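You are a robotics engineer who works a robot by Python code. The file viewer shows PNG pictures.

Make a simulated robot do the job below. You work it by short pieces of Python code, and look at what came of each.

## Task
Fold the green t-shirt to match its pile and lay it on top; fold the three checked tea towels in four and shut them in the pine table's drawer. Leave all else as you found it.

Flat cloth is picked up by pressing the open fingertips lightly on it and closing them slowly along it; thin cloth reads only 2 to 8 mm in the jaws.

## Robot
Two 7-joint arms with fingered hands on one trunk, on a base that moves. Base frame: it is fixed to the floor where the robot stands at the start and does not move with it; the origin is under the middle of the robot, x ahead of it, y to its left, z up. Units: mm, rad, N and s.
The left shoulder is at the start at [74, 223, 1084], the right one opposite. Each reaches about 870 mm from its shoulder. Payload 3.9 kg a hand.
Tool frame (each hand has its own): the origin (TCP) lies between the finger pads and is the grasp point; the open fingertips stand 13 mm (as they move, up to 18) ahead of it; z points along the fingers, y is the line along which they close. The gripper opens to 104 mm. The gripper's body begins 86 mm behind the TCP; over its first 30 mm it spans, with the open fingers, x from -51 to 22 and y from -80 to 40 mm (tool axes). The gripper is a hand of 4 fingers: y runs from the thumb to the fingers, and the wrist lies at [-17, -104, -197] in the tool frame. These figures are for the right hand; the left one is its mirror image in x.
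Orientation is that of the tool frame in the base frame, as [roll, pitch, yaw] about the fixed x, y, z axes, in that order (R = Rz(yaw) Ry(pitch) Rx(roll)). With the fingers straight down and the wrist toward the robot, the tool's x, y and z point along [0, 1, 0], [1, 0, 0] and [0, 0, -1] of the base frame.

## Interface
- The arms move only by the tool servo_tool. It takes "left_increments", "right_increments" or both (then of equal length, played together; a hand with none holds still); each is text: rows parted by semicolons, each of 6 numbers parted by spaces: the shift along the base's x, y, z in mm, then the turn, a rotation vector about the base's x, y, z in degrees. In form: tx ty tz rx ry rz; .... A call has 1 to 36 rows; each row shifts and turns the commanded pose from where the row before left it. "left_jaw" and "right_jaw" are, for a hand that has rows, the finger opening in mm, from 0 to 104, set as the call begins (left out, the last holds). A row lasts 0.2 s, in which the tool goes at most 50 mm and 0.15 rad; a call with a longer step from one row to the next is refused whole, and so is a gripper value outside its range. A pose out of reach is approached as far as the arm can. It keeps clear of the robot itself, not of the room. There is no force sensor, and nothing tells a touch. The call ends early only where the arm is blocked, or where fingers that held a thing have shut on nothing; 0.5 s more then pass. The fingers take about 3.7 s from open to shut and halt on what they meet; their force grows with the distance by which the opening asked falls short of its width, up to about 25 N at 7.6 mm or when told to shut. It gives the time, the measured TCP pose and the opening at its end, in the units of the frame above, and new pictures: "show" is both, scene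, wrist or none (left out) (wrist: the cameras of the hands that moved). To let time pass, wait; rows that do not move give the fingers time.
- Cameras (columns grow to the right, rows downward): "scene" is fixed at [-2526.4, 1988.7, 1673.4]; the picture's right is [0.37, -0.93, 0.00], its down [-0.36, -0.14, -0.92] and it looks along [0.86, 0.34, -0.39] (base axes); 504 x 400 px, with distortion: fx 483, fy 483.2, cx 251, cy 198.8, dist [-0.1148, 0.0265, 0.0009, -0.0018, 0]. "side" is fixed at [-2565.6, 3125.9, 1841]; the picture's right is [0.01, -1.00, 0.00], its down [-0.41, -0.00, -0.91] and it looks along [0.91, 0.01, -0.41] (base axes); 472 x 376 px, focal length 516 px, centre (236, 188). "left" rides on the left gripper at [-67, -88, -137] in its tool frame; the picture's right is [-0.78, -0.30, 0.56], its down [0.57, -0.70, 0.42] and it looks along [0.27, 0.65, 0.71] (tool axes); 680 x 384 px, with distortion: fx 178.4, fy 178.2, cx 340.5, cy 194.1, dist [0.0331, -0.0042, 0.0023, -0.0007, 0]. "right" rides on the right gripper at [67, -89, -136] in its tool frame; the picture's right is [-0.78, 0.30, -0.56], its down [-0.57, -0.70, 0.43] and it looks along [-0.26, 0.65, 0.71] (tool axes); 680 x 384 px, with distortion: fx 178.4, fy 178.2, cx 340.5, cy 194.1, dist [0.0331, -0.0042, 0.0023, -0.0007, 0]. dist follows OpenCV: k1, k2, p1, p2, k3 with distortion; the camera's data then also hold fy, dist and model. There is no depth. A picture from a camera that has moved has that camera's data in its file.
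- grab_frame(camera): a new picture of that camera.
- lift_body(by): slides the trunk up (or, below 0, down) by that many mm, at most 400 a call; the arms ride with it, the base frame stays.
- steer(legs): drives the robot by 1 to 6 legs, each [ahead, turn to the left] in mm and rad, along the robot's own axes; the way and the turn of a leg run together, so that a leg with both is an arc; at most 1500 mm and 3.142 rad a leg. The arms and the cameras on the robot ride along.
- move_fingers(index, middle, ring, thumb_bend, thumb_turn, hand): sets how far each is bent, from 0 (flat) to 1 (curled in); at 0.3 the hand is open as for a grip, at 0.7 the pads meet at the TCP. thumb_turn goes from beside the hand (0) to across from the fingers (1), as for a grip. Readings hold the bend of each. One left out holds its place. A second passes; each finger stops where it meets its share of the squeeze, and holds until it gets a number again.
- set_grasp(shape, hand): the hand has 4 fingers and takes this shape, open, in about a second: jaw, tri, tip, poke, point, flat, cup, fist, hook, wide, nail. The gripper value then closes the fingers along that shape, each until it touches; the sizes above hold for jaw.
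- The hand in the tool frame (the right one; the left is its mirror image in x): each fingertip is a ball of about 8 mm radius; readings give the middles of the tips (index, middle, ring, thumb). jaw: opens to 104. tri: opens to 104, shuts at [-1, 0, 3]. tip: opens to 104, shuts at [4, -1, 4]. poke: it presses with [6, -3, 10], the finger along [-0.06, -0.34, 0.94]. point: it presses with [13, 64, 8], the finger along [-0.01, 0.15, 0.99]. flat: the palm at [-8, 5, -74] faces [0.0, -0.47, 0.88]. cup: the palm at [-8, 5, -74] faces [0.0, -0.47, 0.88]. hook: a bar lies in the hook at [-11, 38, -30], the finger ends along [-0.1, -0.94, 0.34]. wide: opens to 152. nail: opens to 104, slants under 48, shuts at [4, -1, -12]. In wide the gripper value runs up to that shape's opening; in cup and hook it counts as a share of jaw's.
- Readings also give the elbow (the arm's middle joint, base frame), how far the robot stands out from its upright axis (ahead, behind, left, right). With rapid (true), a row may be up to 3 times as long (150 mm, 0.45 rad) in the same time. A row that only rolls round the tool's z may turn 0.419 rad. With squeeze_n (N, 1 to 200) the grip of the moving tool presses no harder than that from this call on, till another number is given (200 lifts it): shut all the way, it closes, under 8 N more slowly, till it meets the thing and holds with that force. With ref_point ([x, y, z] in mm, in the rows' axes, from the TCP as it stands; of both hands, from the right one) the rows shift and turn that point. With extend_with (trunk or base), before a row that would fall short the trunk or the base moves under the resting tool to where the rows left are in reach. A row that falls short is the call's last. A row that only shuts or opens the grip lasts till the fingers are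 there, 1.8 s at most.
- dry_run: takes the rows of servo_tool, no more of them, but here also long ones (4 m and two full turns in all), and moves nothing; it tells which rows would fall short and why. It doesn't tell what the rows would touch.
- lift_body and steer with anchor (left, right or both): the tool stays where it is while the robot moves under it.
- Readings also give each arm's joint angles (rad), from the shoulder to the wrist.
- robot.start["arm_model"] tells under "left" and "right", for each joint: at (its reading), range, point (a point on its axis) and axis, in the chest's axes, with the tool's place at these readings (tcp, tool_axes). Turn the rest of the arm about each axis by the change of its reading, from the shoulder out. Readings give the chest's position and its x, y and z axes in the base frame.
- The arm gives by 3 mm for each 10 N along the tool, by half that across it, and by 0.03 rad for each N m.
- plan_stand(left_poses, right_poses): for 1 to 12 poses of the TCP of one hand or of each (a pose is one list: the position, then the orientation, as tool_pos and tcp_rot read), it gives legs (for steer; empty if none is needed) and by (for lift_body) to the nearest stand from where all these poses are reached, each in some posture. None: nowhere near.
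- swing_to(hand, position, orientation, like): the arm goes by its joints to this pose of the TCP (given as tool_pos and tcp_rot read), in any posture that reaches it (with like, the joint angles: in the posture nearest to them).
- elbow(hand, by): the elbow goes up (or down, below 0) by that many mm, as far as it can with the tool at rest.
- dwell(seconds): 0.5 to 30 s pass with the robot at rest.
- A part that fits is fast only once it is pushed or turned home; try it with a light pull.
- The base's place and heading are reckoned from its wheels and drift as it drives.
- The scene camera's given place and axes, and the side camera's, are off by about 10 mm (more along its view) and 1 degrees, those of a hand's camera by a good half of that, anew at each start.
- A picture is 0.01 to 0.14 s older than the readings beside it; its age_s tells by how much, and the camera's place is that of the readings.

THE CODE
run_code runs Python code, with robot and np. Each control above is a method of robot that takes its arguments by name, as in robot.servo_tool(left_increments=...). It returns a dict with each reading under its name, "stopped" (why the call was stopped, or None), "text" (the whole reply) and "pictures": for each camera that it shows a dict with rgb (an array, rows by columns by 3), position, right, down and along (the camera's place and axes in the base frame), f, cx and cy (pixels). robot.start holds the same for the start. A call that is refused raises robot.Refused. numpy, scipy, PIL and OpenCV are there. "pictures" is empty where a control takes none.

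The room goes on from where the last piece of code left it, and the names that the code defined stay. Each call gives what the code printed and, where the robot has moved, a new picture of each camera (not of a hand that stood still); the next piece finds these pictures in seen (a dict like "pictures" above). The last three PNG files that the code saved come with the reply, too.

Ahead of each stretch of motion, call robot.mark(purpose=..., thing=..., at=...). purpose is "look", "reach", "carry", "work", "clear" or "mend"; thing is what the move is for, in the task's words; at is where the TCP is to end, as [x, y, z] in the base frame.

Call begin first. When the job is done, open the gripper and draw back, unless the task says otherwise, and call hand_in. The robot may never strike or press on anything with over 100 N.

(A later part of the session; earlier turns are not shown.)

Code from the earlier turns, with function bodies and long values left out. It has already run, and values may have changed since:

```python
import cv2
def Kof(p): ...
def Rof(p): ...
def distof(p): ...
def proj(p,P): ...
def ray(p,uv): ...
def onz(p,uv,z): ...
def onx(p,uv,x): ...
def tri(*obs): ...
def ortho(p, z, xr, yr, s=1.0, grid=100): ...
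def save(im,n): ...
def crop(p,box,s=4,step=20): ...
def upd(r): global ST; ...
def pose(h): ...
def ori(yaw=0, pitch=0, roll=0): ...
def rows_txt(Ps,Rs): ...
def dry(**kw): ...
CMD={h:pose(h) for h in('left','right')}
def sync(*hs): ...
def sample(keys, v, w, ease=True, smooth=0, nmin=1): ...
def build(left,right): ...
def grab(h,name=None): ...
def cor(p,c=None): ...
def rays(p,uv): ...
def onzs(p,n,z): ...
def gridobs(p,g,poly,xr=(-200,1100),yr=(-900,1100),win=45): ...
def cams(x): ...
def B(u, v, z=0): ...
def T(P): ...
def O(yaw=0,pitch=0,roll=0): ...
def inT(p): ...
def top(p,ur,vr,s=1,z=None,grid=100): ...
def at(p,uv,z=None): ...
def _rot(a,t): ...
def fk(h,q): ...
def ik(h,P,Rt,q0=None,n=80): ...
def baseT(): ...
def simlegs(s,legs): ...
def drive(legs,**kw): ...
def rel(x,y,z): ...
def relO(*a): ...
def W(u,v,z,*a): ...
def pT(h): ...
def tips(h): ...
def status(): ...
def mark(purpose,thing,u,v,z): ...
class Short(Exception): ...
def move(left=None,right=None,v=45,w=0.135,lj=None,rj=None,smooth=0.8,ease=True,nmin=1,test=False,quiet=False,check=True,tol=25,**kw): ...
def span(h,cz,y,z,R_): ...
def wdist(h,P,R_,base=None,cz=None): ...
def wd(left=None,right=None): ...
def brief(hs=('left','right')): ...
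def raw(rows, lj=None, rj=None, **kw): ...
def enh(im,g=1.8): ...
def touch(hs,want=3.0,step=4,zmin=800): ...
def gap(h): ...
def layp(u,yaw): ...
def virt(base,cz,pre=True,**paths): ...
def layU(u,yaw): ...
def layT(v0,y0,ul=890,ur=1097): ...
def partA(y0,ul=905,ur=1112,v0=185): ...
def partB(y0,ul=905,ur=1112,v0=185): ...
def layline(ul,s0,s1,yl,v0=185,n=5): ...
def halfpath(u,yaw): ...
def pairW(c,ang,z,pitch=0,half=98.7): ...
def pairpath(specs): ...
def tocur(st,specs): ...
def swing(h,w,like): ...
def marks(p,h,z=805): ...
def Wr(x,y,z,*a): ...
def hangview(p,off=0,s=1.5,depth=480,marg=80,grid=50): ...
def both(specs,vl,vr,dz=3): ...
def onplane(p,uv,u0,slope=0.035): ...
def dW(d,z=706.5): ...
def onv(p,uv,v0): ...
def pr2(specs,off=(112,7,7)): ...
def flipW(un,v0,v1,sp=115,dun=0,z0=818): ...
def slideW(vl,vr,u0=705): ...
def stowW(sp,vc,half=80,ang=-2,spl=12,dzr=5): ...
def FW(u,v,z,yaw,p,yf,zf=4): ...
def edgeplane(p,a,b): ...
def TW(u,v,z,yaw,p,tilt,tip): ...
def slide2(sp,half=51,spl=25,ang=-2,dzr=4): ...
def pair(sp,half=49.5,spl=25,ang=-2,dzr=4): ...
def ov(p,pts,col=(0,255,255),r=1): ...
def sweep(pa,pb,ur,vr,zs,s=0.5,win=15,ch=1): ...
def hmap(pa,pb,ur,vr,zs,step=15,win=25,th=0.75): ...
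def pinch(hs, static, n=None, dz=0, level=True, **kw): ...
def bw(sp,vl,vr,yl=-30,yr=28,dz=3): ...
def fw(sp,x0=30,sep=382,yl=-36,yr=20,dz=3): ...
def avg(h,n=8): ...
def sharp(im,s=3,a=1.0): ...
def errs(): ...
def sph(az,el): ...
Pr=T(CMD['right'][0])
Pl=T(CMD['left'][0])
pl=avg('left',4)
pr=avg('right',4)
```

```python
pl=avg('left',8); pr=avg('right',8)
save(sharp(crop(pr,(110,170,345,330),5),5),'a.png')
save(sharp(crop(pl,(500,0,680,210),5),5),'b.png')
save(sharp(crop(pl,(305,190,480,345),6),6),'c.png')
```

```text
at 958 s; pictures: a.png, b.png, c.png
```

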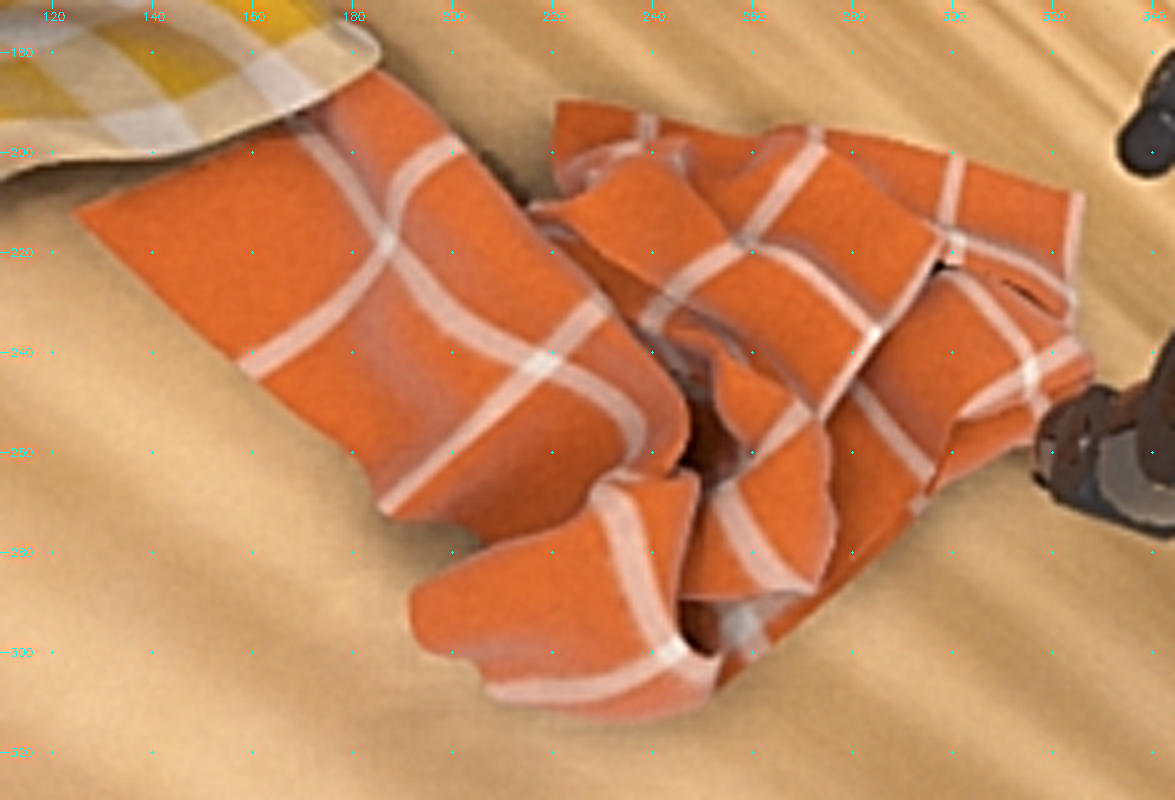

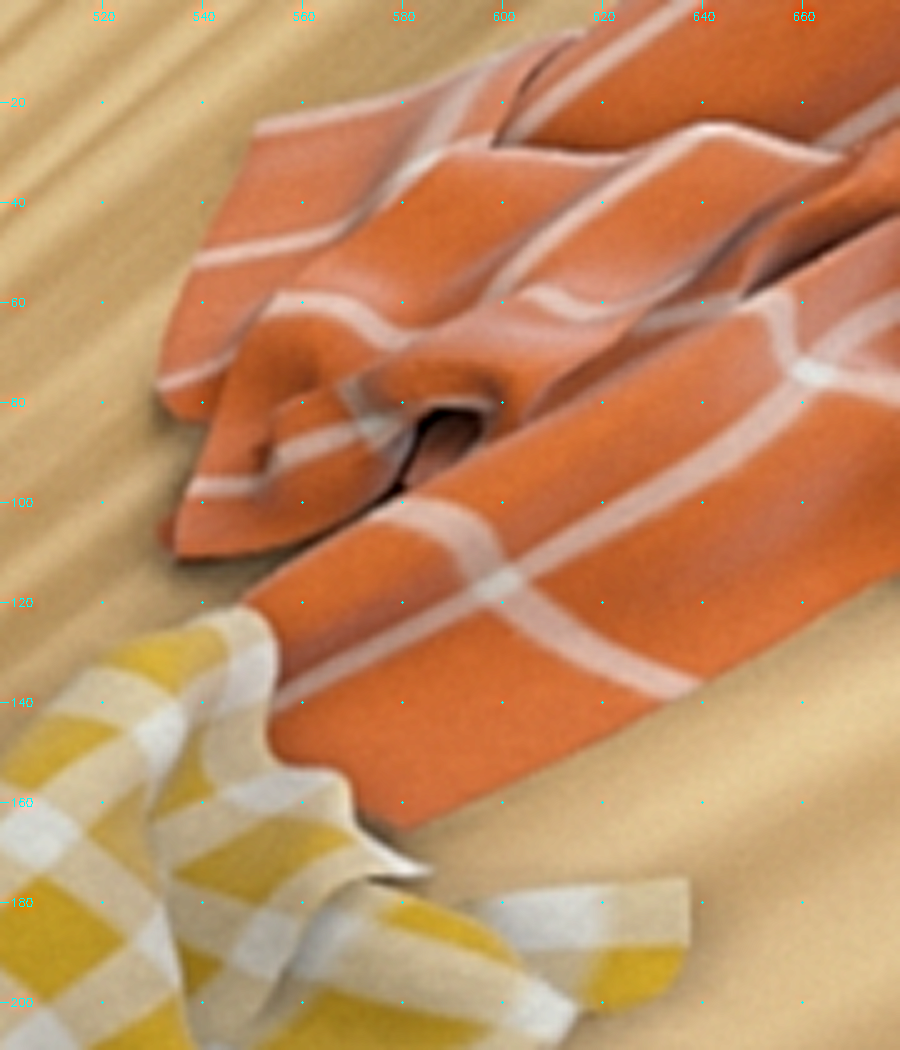

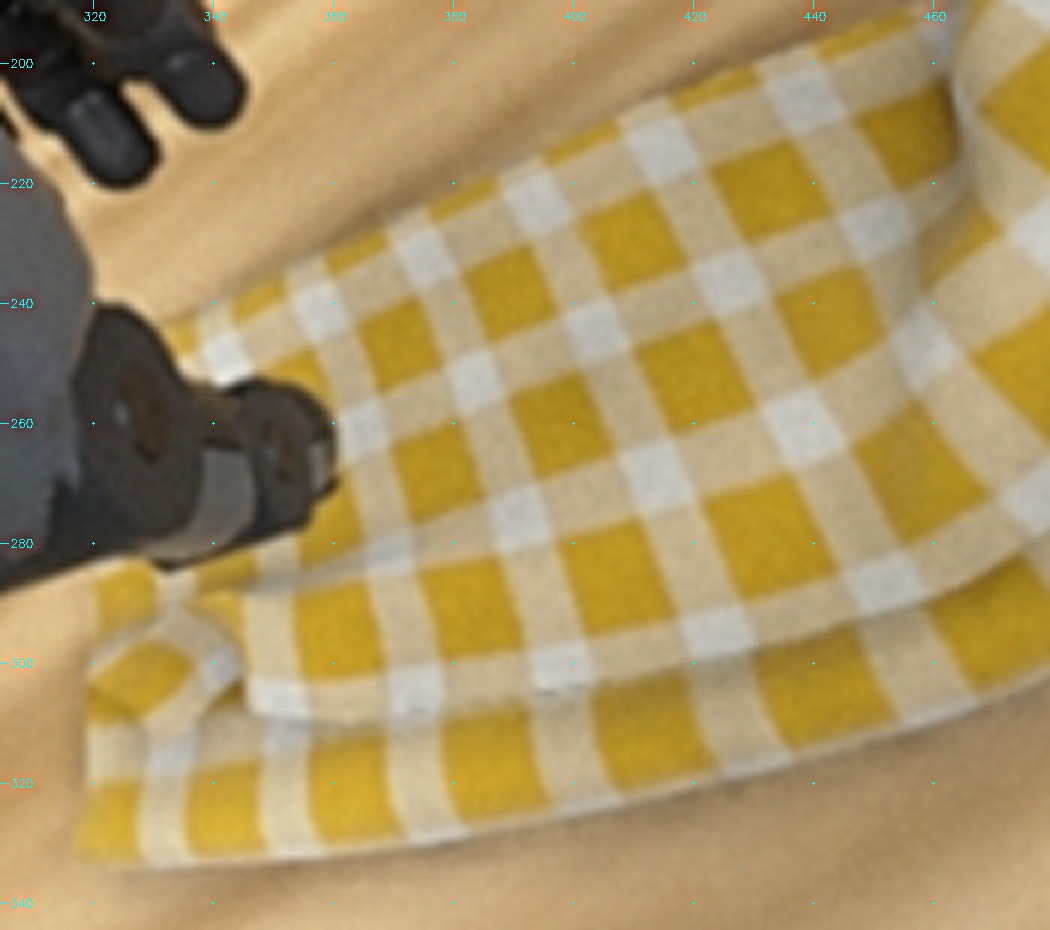

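```python
for n,a,b in [('K',(550,25),(326,208)),('s1',(537,52),(301,201)),('s2',(531,77),(273,195)),('x',(585,31),(300,217)),('c2',(535,111),(221,190)),('link',(548,121),(185,181)),('x1',(599,116),(187,218)),('x2',(661,74),(218,242))]:
    print(n,tri((inT(pl),a),(inT(pr),b)))
print([at(pl,uv,806) for uv in [(317,332),(320,285),(331,244),(345,308)]])
save(sharp(top(pr,(680,980),(-400,-80),3.2,z=808,grid=50),5),'a.png')
```

```text
K (array([ 942.1, -322. ,  806.8]), array([1.6, 1.6]))
s1 (array([ 918.9, -268.4,  803.8]), array([0.7, 0.7]))
s2 (array([ 889.6, -218.8,  804.5]), array([1.1, 1.1]))
x (array([ 875.4, -283.5,  824.5]), array([0.9, 0.9]))
c2 (array([ 836.4, -155.4,  812.1]), array([0.8, 0.8]))
link (array([ 805.6, -125.3,  837.3]), array([2.6, 2.6]))
x1 (array([ 775.6, -160. ,  820.5]), array([0.3, 0.3]))
x2 (array([ 767.6, -212. ,  833.4]), array([0.8, 0.8]))
[array([791. , 342.6, 806. ]), array([852.9, 304.4, 806. ]), array([906.4, 243.9, 806. ]), array([791.1, 273.6, 806. ])]
at 958 s; pictures: a.png
```

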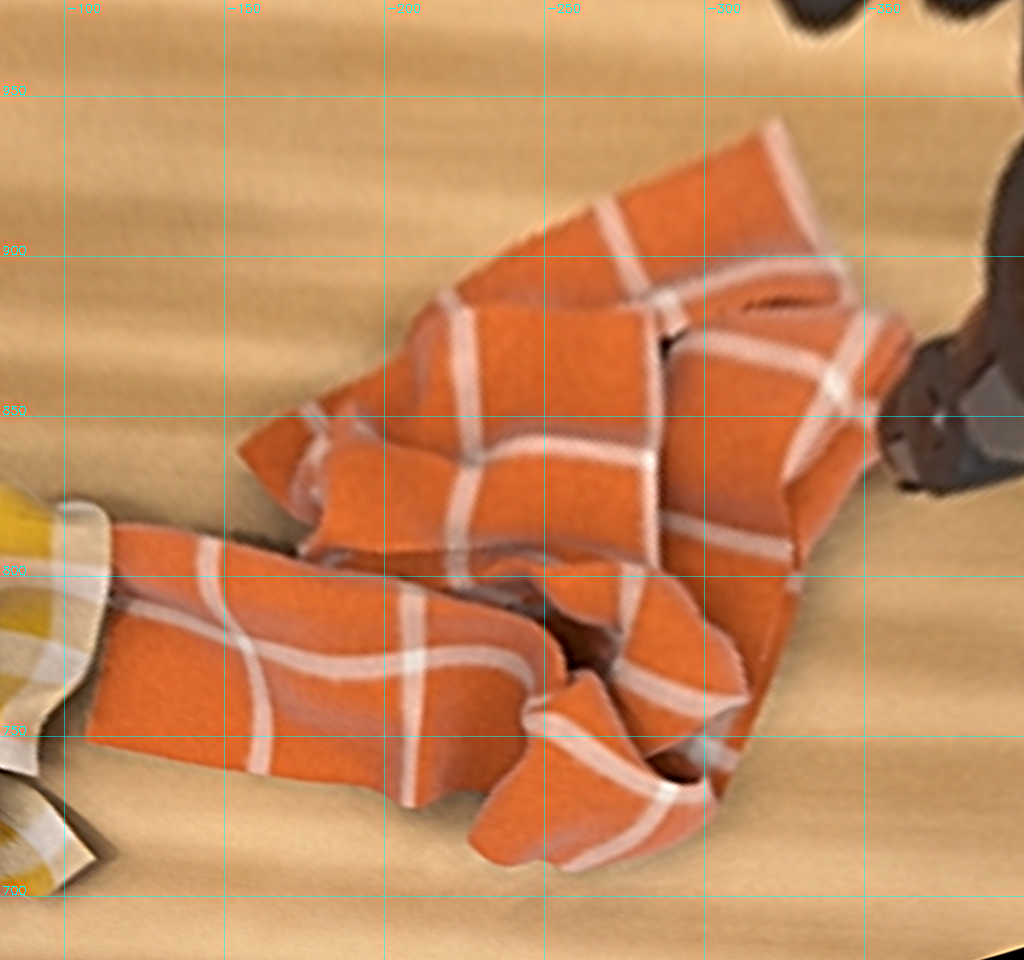

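```python
mark('reach','orange tea towel corner; yellow tea towel',910,-309,835)
move(left=[W(830,225,915,-22,0),W(853,250,850,-30,0),W(854,251,832,-30,0)],right=[W(870,-305,935,-10,0),W(908,-309,865,-22,0),W(910,-309,840,-22,0)],lj=50,rj=24,v=36)
pl=avg('left',3); pr=avg('right',3)
save(sharp(crop(marks(pl,'left'),(240,150,480,384),4),4),'a.png')
save(sharp(crop(marks(pr,'right'),(250,160,420,320),6),5),'b.png')
```

```text
L T [853.8 251.3 831.8] err [-0.2  0.3 -0.2] rerr 0.3 w 49.3 elb [444. 436. 979.] q [0.49, 0.82, -0.39, 1.62, 0.89, -1.12, 0.08]
   tips [[-9.6, 33.3, 3.2], [10.7, 33.3, 4.4], [32.5, 32.4, 0.5], [-0.3, -33.3, 3.6]]
R T [ 909.6 -308.8  840.3] err [-0.4  0.2  0.3] rerr 0.4 w 23.8 elb [ 457. -269. 1023.] q [0.98, 0.43, -0.55, 0.84, 0.44, -1.07, 0.65]
   tips [[9.2, 19.6, 4.3], [-10.6, 20.1, 3.4], [-30.4, 19.7, 0.5], [0.6, -20.6, 3.0]]
t 960.2 baseT [160.1  58.6] -8.2 chest z 1141.0
at 960 s; pictures: scene, right, left, side, a.png, b.png
```

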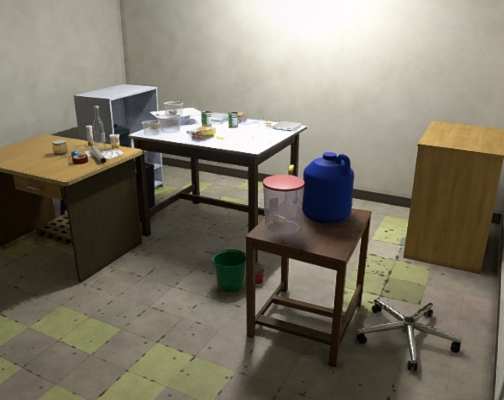

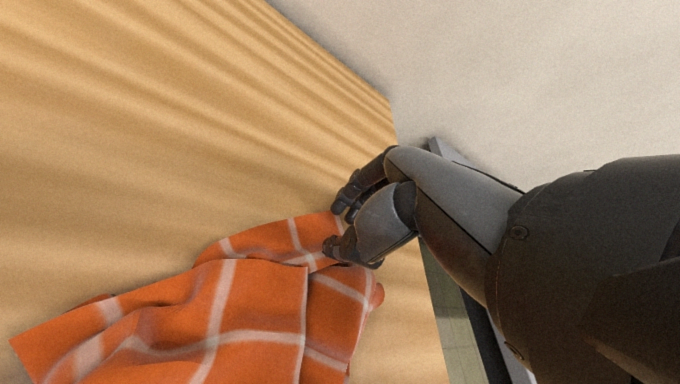

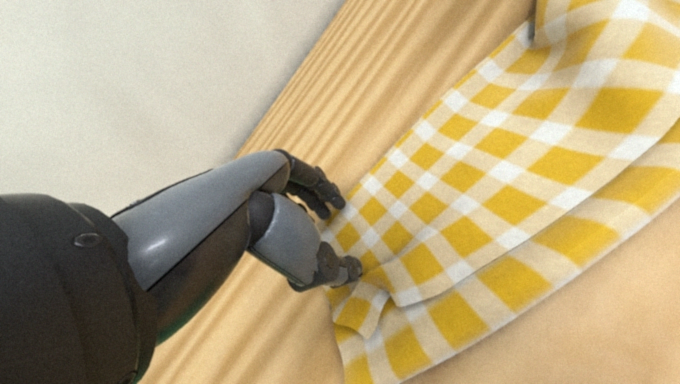

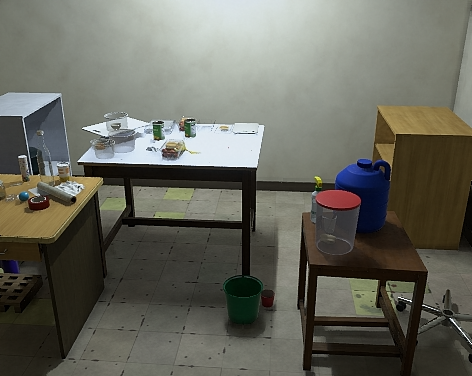

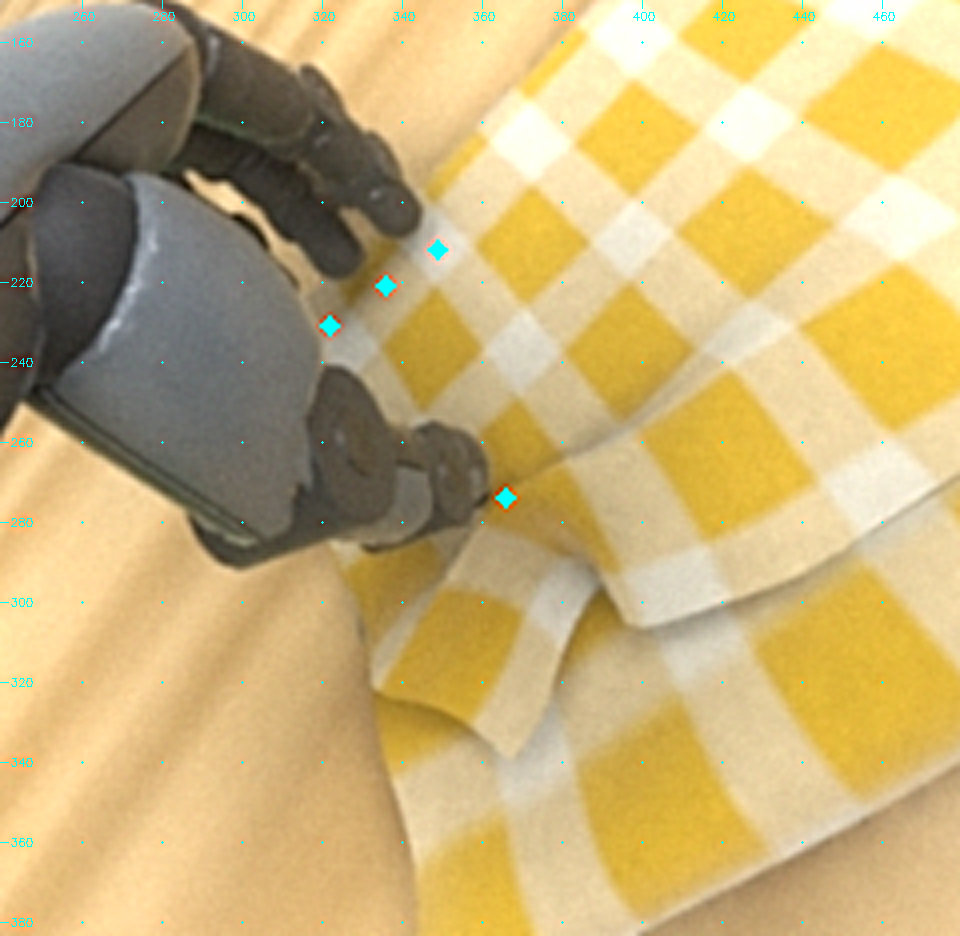

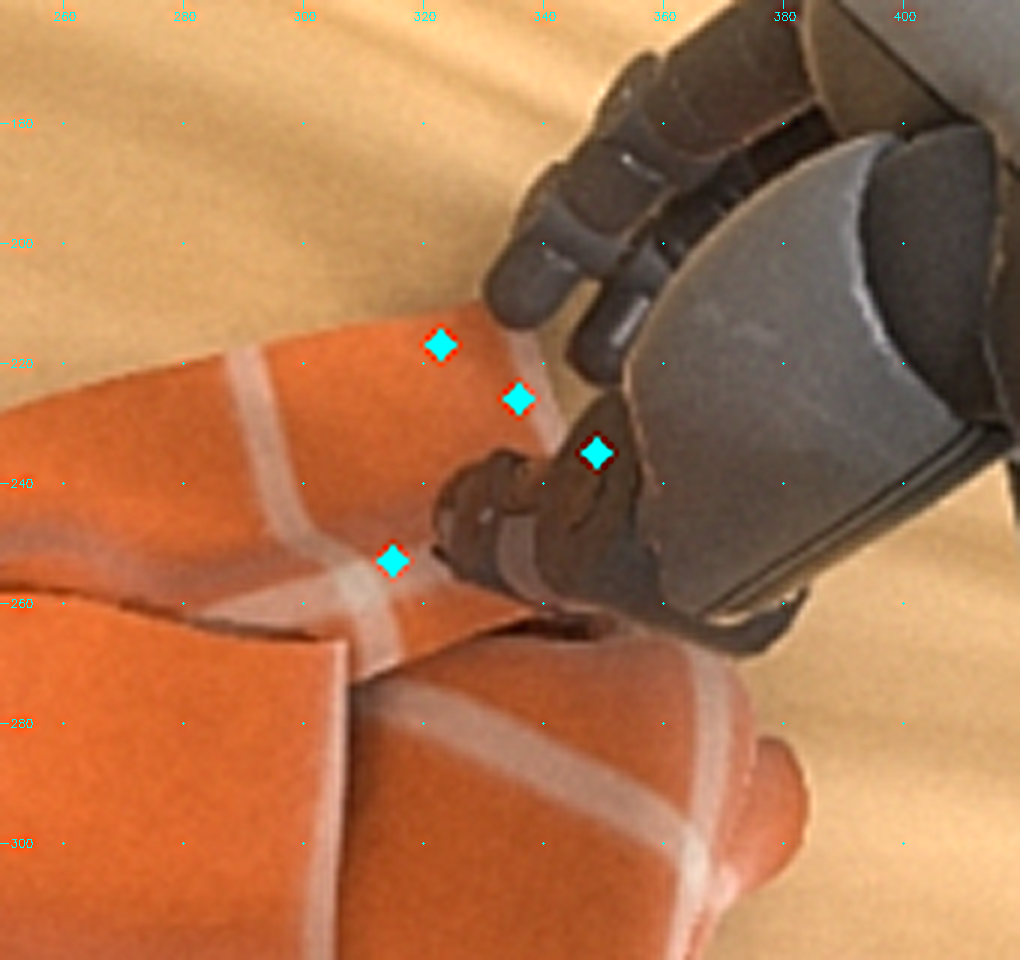

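```python
mark('reach','orange tea towel corner',910,-309,816)
move(right=[W(910.5,-308,820,-22,0)],v=15,quiet=True)
touch(['right'],want=3.5)
pinch(['right'],None)
pr=avg('right',3)
save(sharp(crop(pr,(250,160,420,320),6),5),'b.png')
```

```text
R cmd z 816.0 err [-0.   0.1  5. ] rot [-0.  -0.1  0.2] w 23.8 tips [[8.0, 19.1, 3.4], [-10.6, 20.1, 3.4], [-30.4, 19.7, 0.5], [0.6, -20.6, 3.0]] [0.61, 0.61, 0.61, 0.61, 1.0]
R cmd z 816.0 err [0.5 1.3 4.7] rot [-0.1 -0.   0.3] w 0.0 tips [[7.4, 2.6, 4.1], [-11.2, 1.7, 4.0], [-28.9, 0.2, 0.1], [-1.8, -3.4, 3.2]] [0.7, 0.71, 0.72, 0.7, 1.0]
gap {'right': (6.0, 5.1)}
at 965 s; pictures: scene, right, side, b.png
```

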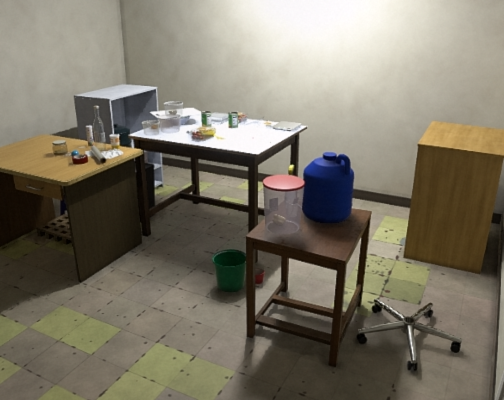

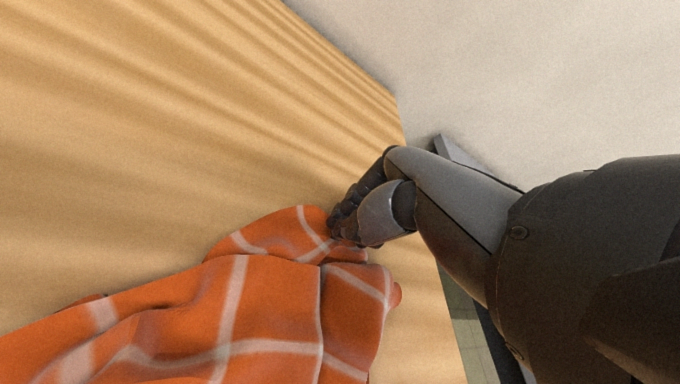

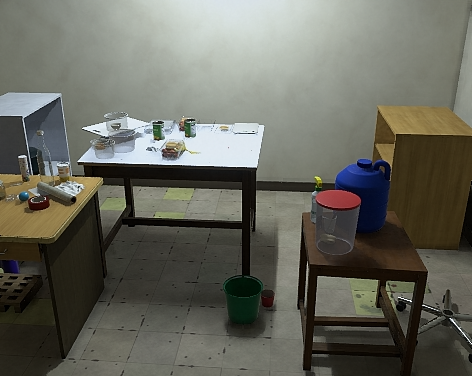

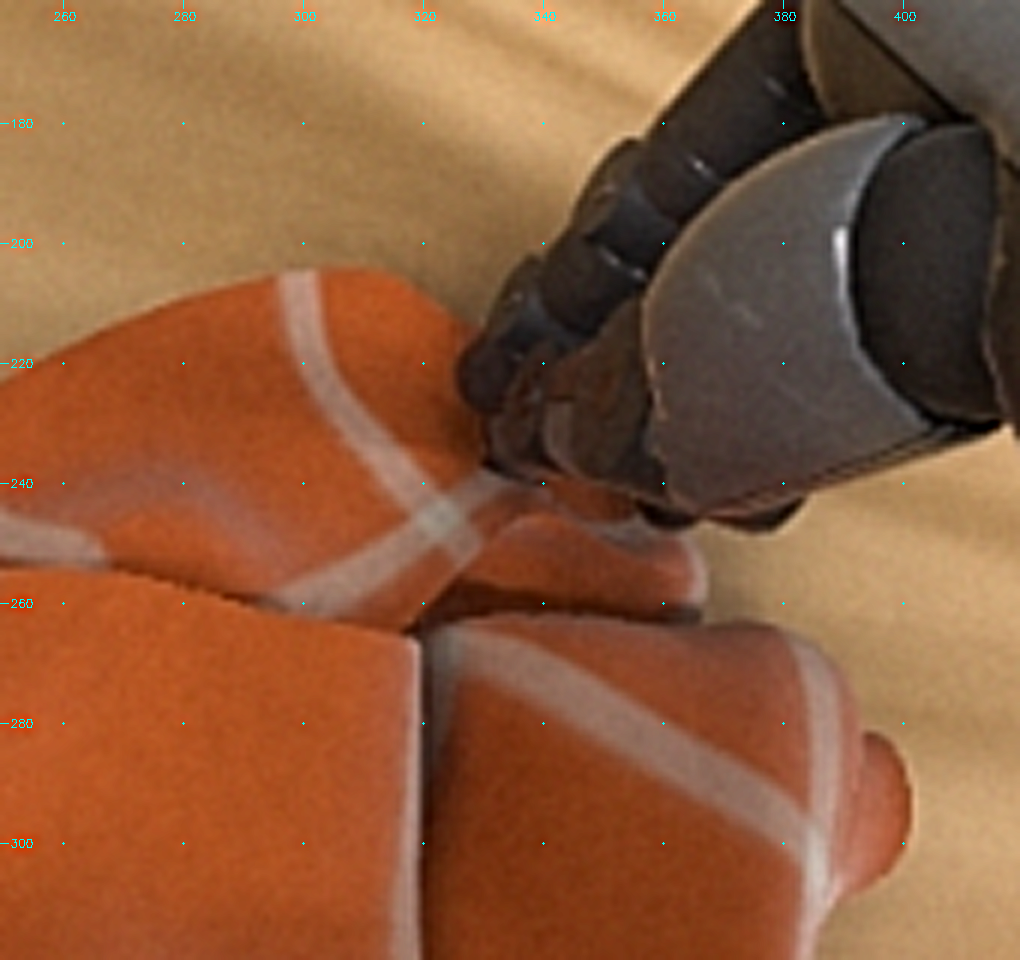

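```python
mark('carry','orange tea towel',912,-311,850)
raw({'right':[(0,0,6),(1,-1,12),(1,-1,14)]})
print(gap('right'))
pr=avg('right',3)
save(sharp(crop(marks(pr,'right'),(230,160,420,330),5),5),'b.png')
```

```text
(10.1, 7.5)
at 966 s; pictures: scene, right, side, b.png
```

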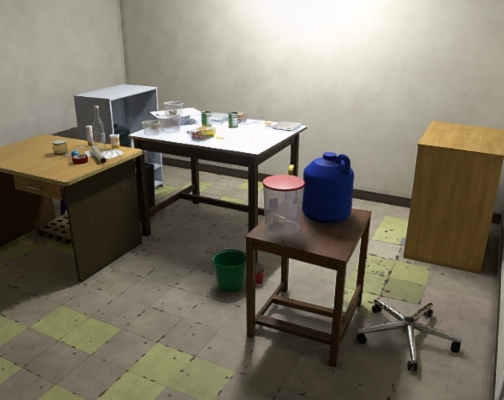

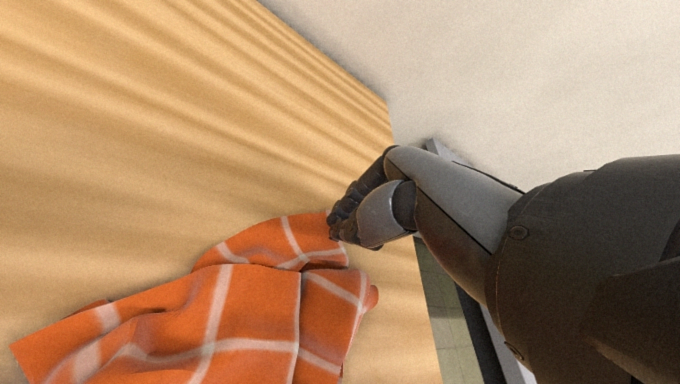

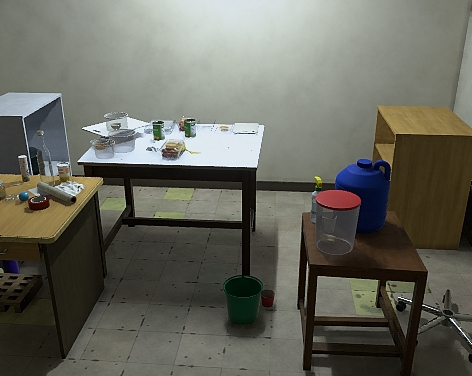

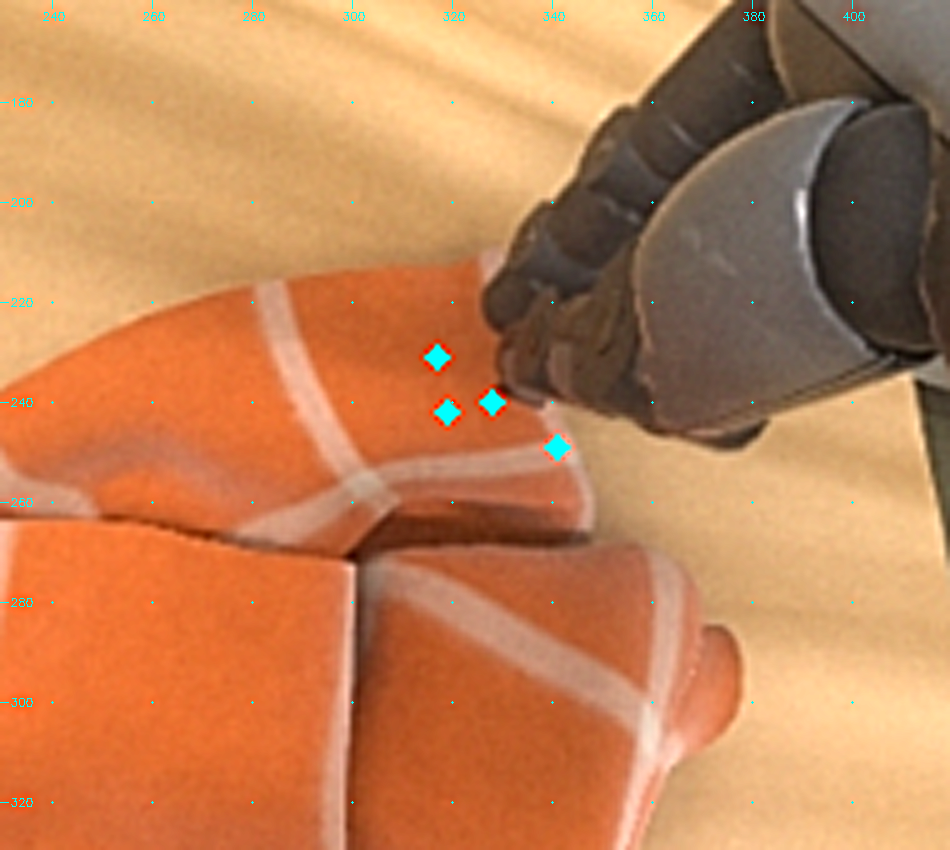

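```python
print([at(pr,uv,806) for uv in [(331,209),(283,216),(232,237),(347,262)]], at(pr,(300,272),825))
save(sharp(top(pr,(820,980),(-380,-180),5,z=808,grid=20),5),'a.png')
print(move(right=[W(908,-288,850,-60,0),W(908,-288,818,-60,0)],test=True))
```

```text
[array([ 950.7, -324.3,  806. ]), array([ 928., -266.,  806.]), array([ 900. , -226.6,  806. ]), array([ 888.8, -346.6,  806. ])] [ 872.9 -282.9  825. ]
8 rows: every row is in reach
True
at 966 s; pictures: scene, side, a.png
```

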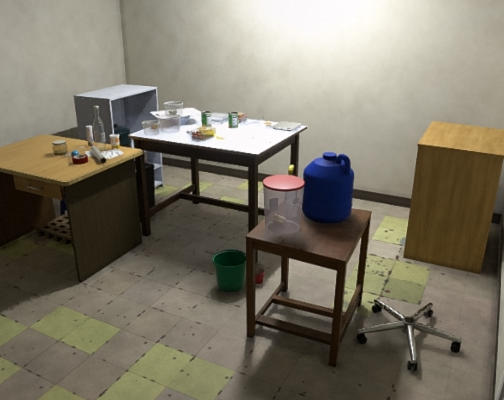

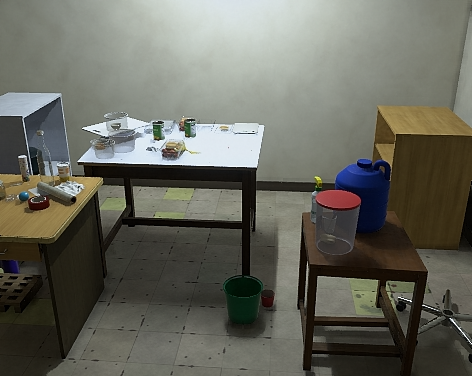

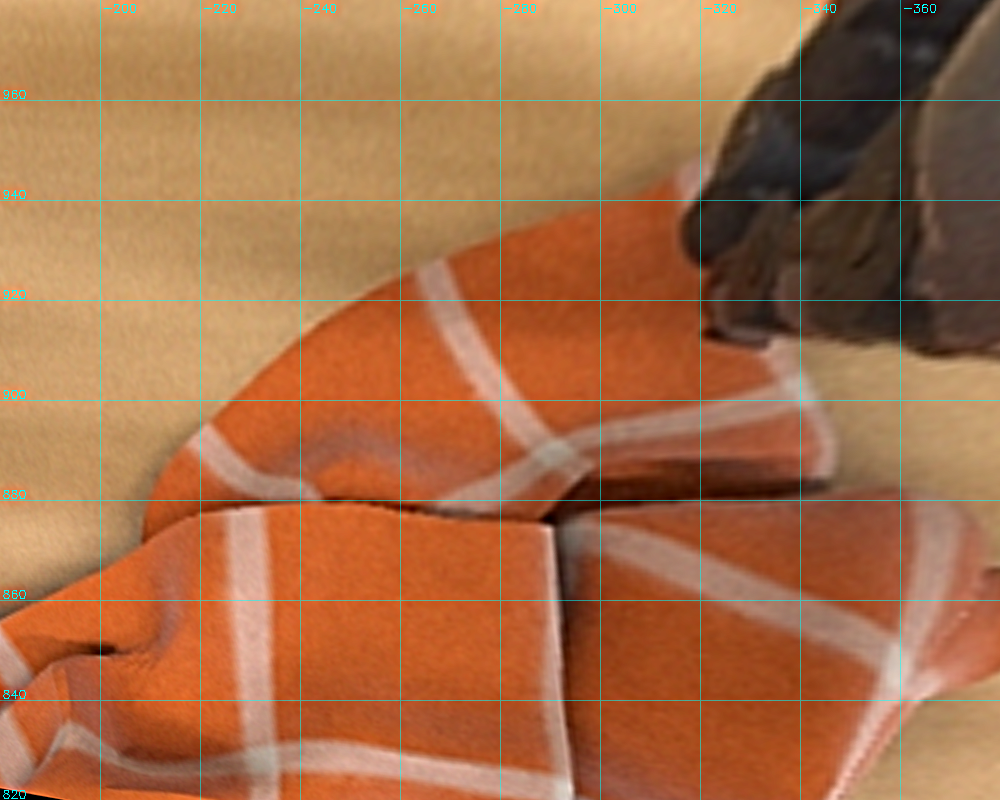

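```python
mark('mend','orange tea towel corner',914,-285,816)
move(right=[W(913,-296,852,-50,0),W(914,-285,842,-69,0),W(914,-285,822,-69,0)],rj=58,v=15,nmin=10,quiet=True)
touch(['right'],want=3.2)
pr=avg('right',2); save(sharp(crop(marks(pr,'right'),(230,160,420,330),5),5),'a.png')
pinch(['right'],None)
pr=avg('right',3)
save(sharp(crop(pr,(230,160,420,330),5),5),'b.png')
```

```text
Traceback (most recent call last):
  File "code362", line 2, in <module>
    move(right=[W(913,-296,852,-50,0),W(914,-285,842,-69,0),W(914,-285,822,-69,0)],rj=58,v=15,nmin=10,quiet=True)
    ~~~~^^^^^^^^^^^^^^^^^^^^^^^^^^^^^^^^^^^^^^^^^^^^^^^^^^^^^^^^^^^^^^^^^^^^^^^^^^^^^^^^^^^^^^^^^^^^^^^^^^^^^^^^^
  File "code20", line 12, in move
    if not ok: raise Short(msg)
               ^^^^^^^^^^^^^^^^
Short: right hand would fall short: row 8, 10 (row 8: the arm is stretched; short by 6.0 mm and 0.07 rad; the last pose is in reach with the trunk moved by -100.0 mm; with extend_with the robot looks for a place from which the rows are in reach)
at 966 s; pictures: scene, side
```

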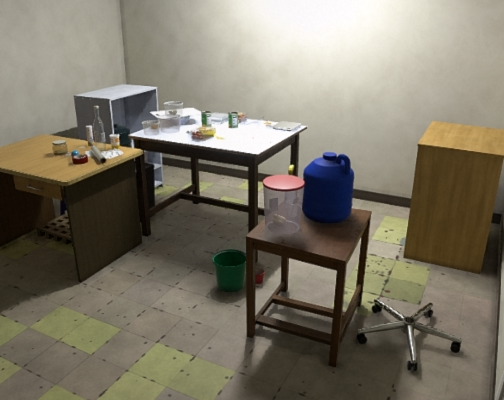

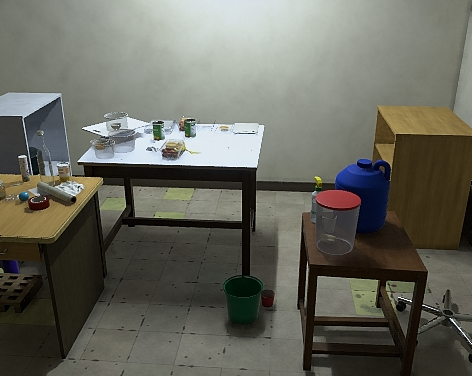

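```python
mark('mend','orange tea towel corner',914,-285,816)
drive([[92,0.07]],anchor='both')
status()
print(move(right=[W(913,-296,852,-50,0),W(914,-285,842,-66,0),W(914,-285,822,-66,0)],rj=58,v=15,nmin=10,test=True))
pr=avg('right',3); save(sharp(top(pr,(820,980),(-380,-180),5,z=808,grid=20),5),'a.png')
```

```text
steer None baseT [252.6  47.6] -4.22263142588098 out [730.0, 240.0, 510.0, 450.0]
L T [853.4 253.8 831.4] err [0. 0. 0.] rerr 0.0 w 49.3 elb [458. 468. 963.] q [0.29, 0.87, -0.36, 1.95, 0.83, -1.15, 0.18]
   tips [[-9.6, 33.3, 3.2], [10.7, 33.3, 4.4], [32.5, 32.4, 0.5], [-0.3, -33.3, 3.6]]
R T [ 913.3 -307.4  847.8] err [0. 0. 0.] rerr 0.0 w 0.0 elb [ 475. -339.  960.] q [0.56, 0.65, -0.39, 1.54, 0.37, -1.33, 0.77]
   tips [[7.1, 5.0, 3.9], [-10.7, 2.5, 4.5], [-30.6, 4.2, -0.6], [-1.2, -6.4, 1.8]]
t 969.2 baseT [252.6  47.6] -4.2 chest z 1139.9
10 rows: every row is in reach
True
at 969 s; pictures: scene, side, a.png
```

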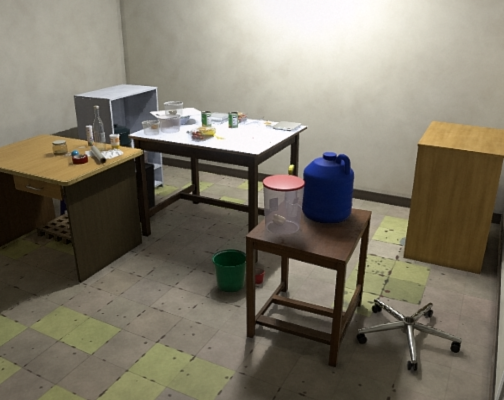

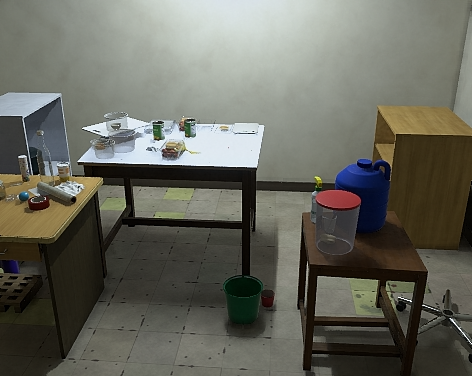

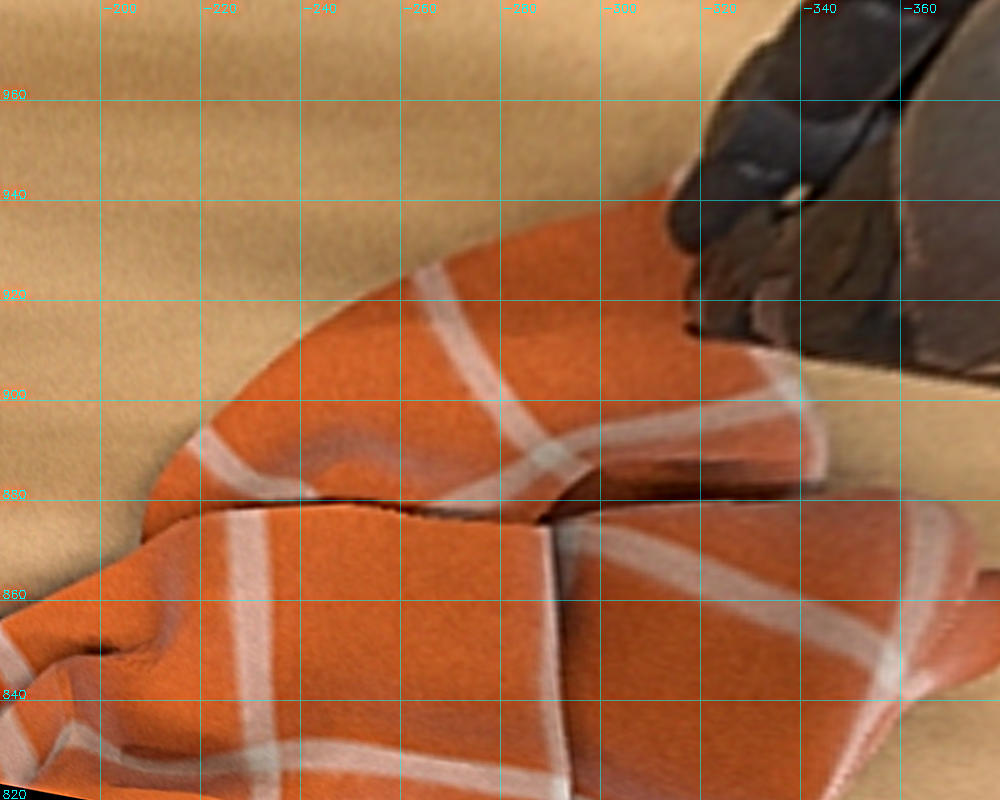

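```python
mark('mend','orange tea towel corner',914,-284,816)
move(right=[W(913,-295,852,-50,0),W(914,-284,842,-67,0),W(914,-284,822,-67,0)],rj=58,v=15,nmin=10,quiet=True)
touch(['right'],want=3.2)
pr=avg('right',2); save(sharp(crop(marks(pr,'right'),(230,160,420,330),5),5),'a.png')
pinch(['right'],None)
pr=avg('right',3)
save(sharp(crop(pr,(230,160,420,330),5),5),'b.png')
```

```text
R cmd z 818.0 err [-0.7 -0.6  2.2] rot [-0.2  0.  -0.1] w 57.7 tips [[9.8, 36.2, 3.8], [-11.4, 37.5, 3.7], [-32.8, 36.5, -0.3], [-0.5, -38.4, 2.8]] [0.48, 0.48, 0.48, 0.48, 1.0]
R cmd z 818.0 err [-0.5 -0.9  3.1] rot [-0.2  0.  -0.1] w 0.0 tips [[7.4, 5.0, 4.3], [-11.4, 3.9, 4.7], [-28.5, -0.8, 1.0], [0.4, -10.9, 2.7]] [0.7, 0.71, 0.72, 0.69, 1.0]
gap {'right': (15.9, 14.8)}
at 978 s; pictures: scene, right, side, a.png, b.png
```

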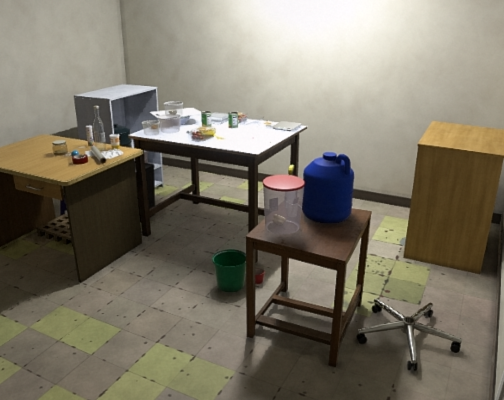

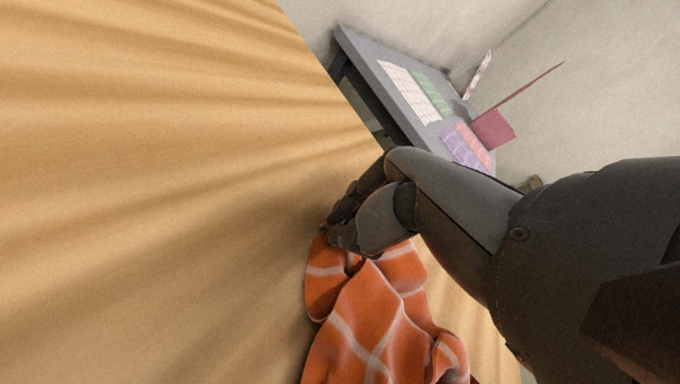

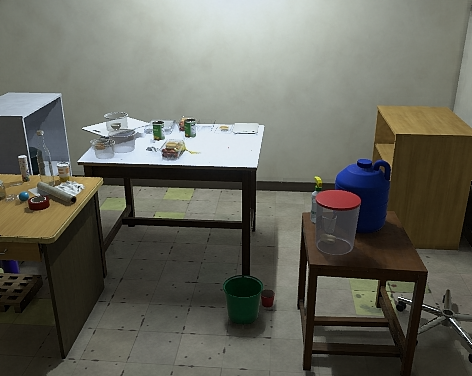

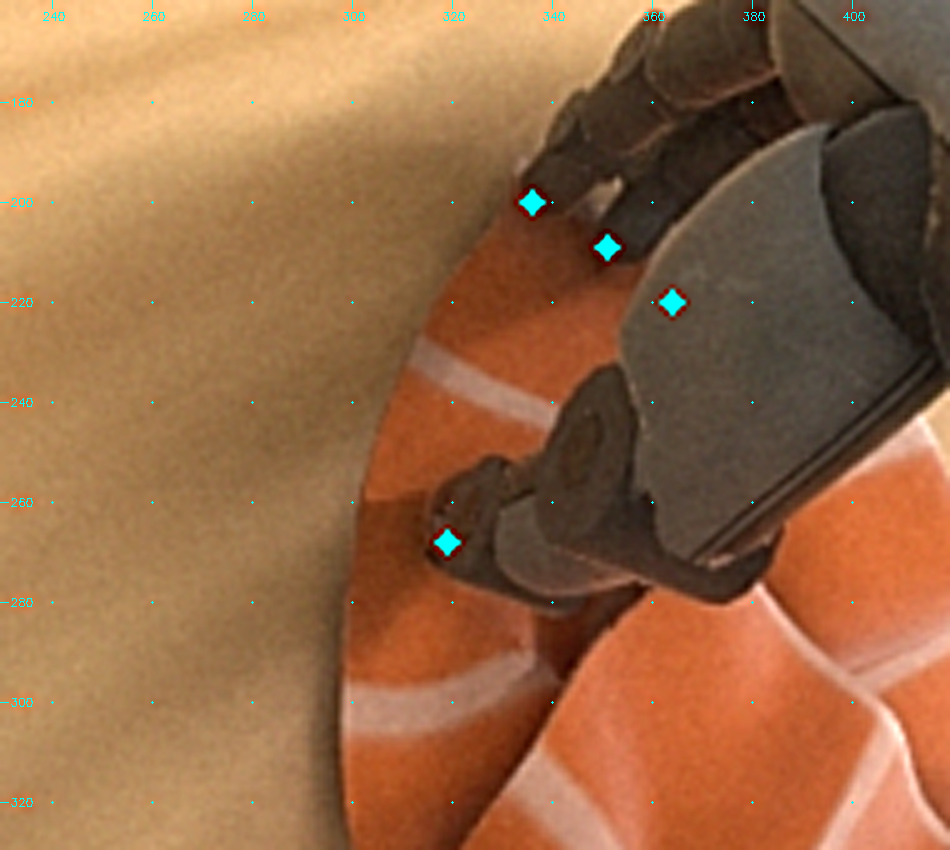

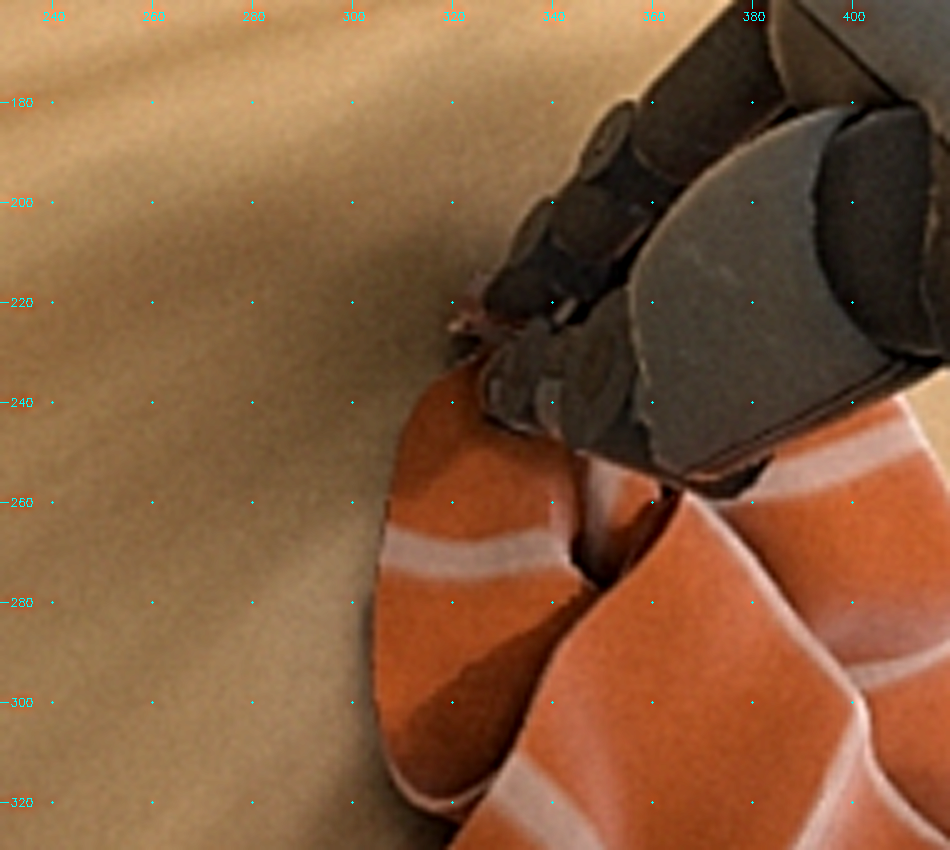

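```python
mark('work','orange tea towel',860,-400,1050)
move(right=[W(918,-290,850,-62,0),W(915,-330,930,-40,0),W(890,-380,1010,-15,0),W(865,-405,1060,0,0)],v=32)
print(gap('right'))
pl=avg('left',3); pr=avg('right',3)
save(cv2.resize(pr['rgb'],None,fx=2,fy=2,interpolation=cv2.INTER_CUBIC),'a.png')
save(cv2.resize(pl['rgb'],None,fx=2,fy=2,interpolation=cv2.INTER_CUBIC),'b.png')
```

```text
L T [853.4 253.2 831.4] err [ 0.  -0.6  0. ] rerr 0.0 w 49.3 elb [458. 468. 964.] q [0.29, 0.87, -0.36, 1.95, 0.83, -1.15, 0.18]
   tips [[-9.6, 33.3, 3.2], [10.7, 33.3, 4.4], [32.5, 32.4, 0.5], [-0.3, -33.3, 3.6]]
R T [ 864.3 -405.5 1060.2] err [-0.7 -0.5  0.2] rerr 0.2 w 0.0 elb [ 486. -390. 1039.] q [0.72, 0.88, 0.02, 1.61, 0.86, -1.66, 0.15]
   tips [[7.4, 5.0, 4.3], [-11.4, 3.9, 4.7], [-28.5, -0.8, 1.0], [-0.5, -8.7, 2.3]]
t 980.5 baseT [252.6  47.6] -4.2 chest z 1140.5
(13.7, 12.6)
at 981 s; pictures: scene, right, side, a.png, b.png
```

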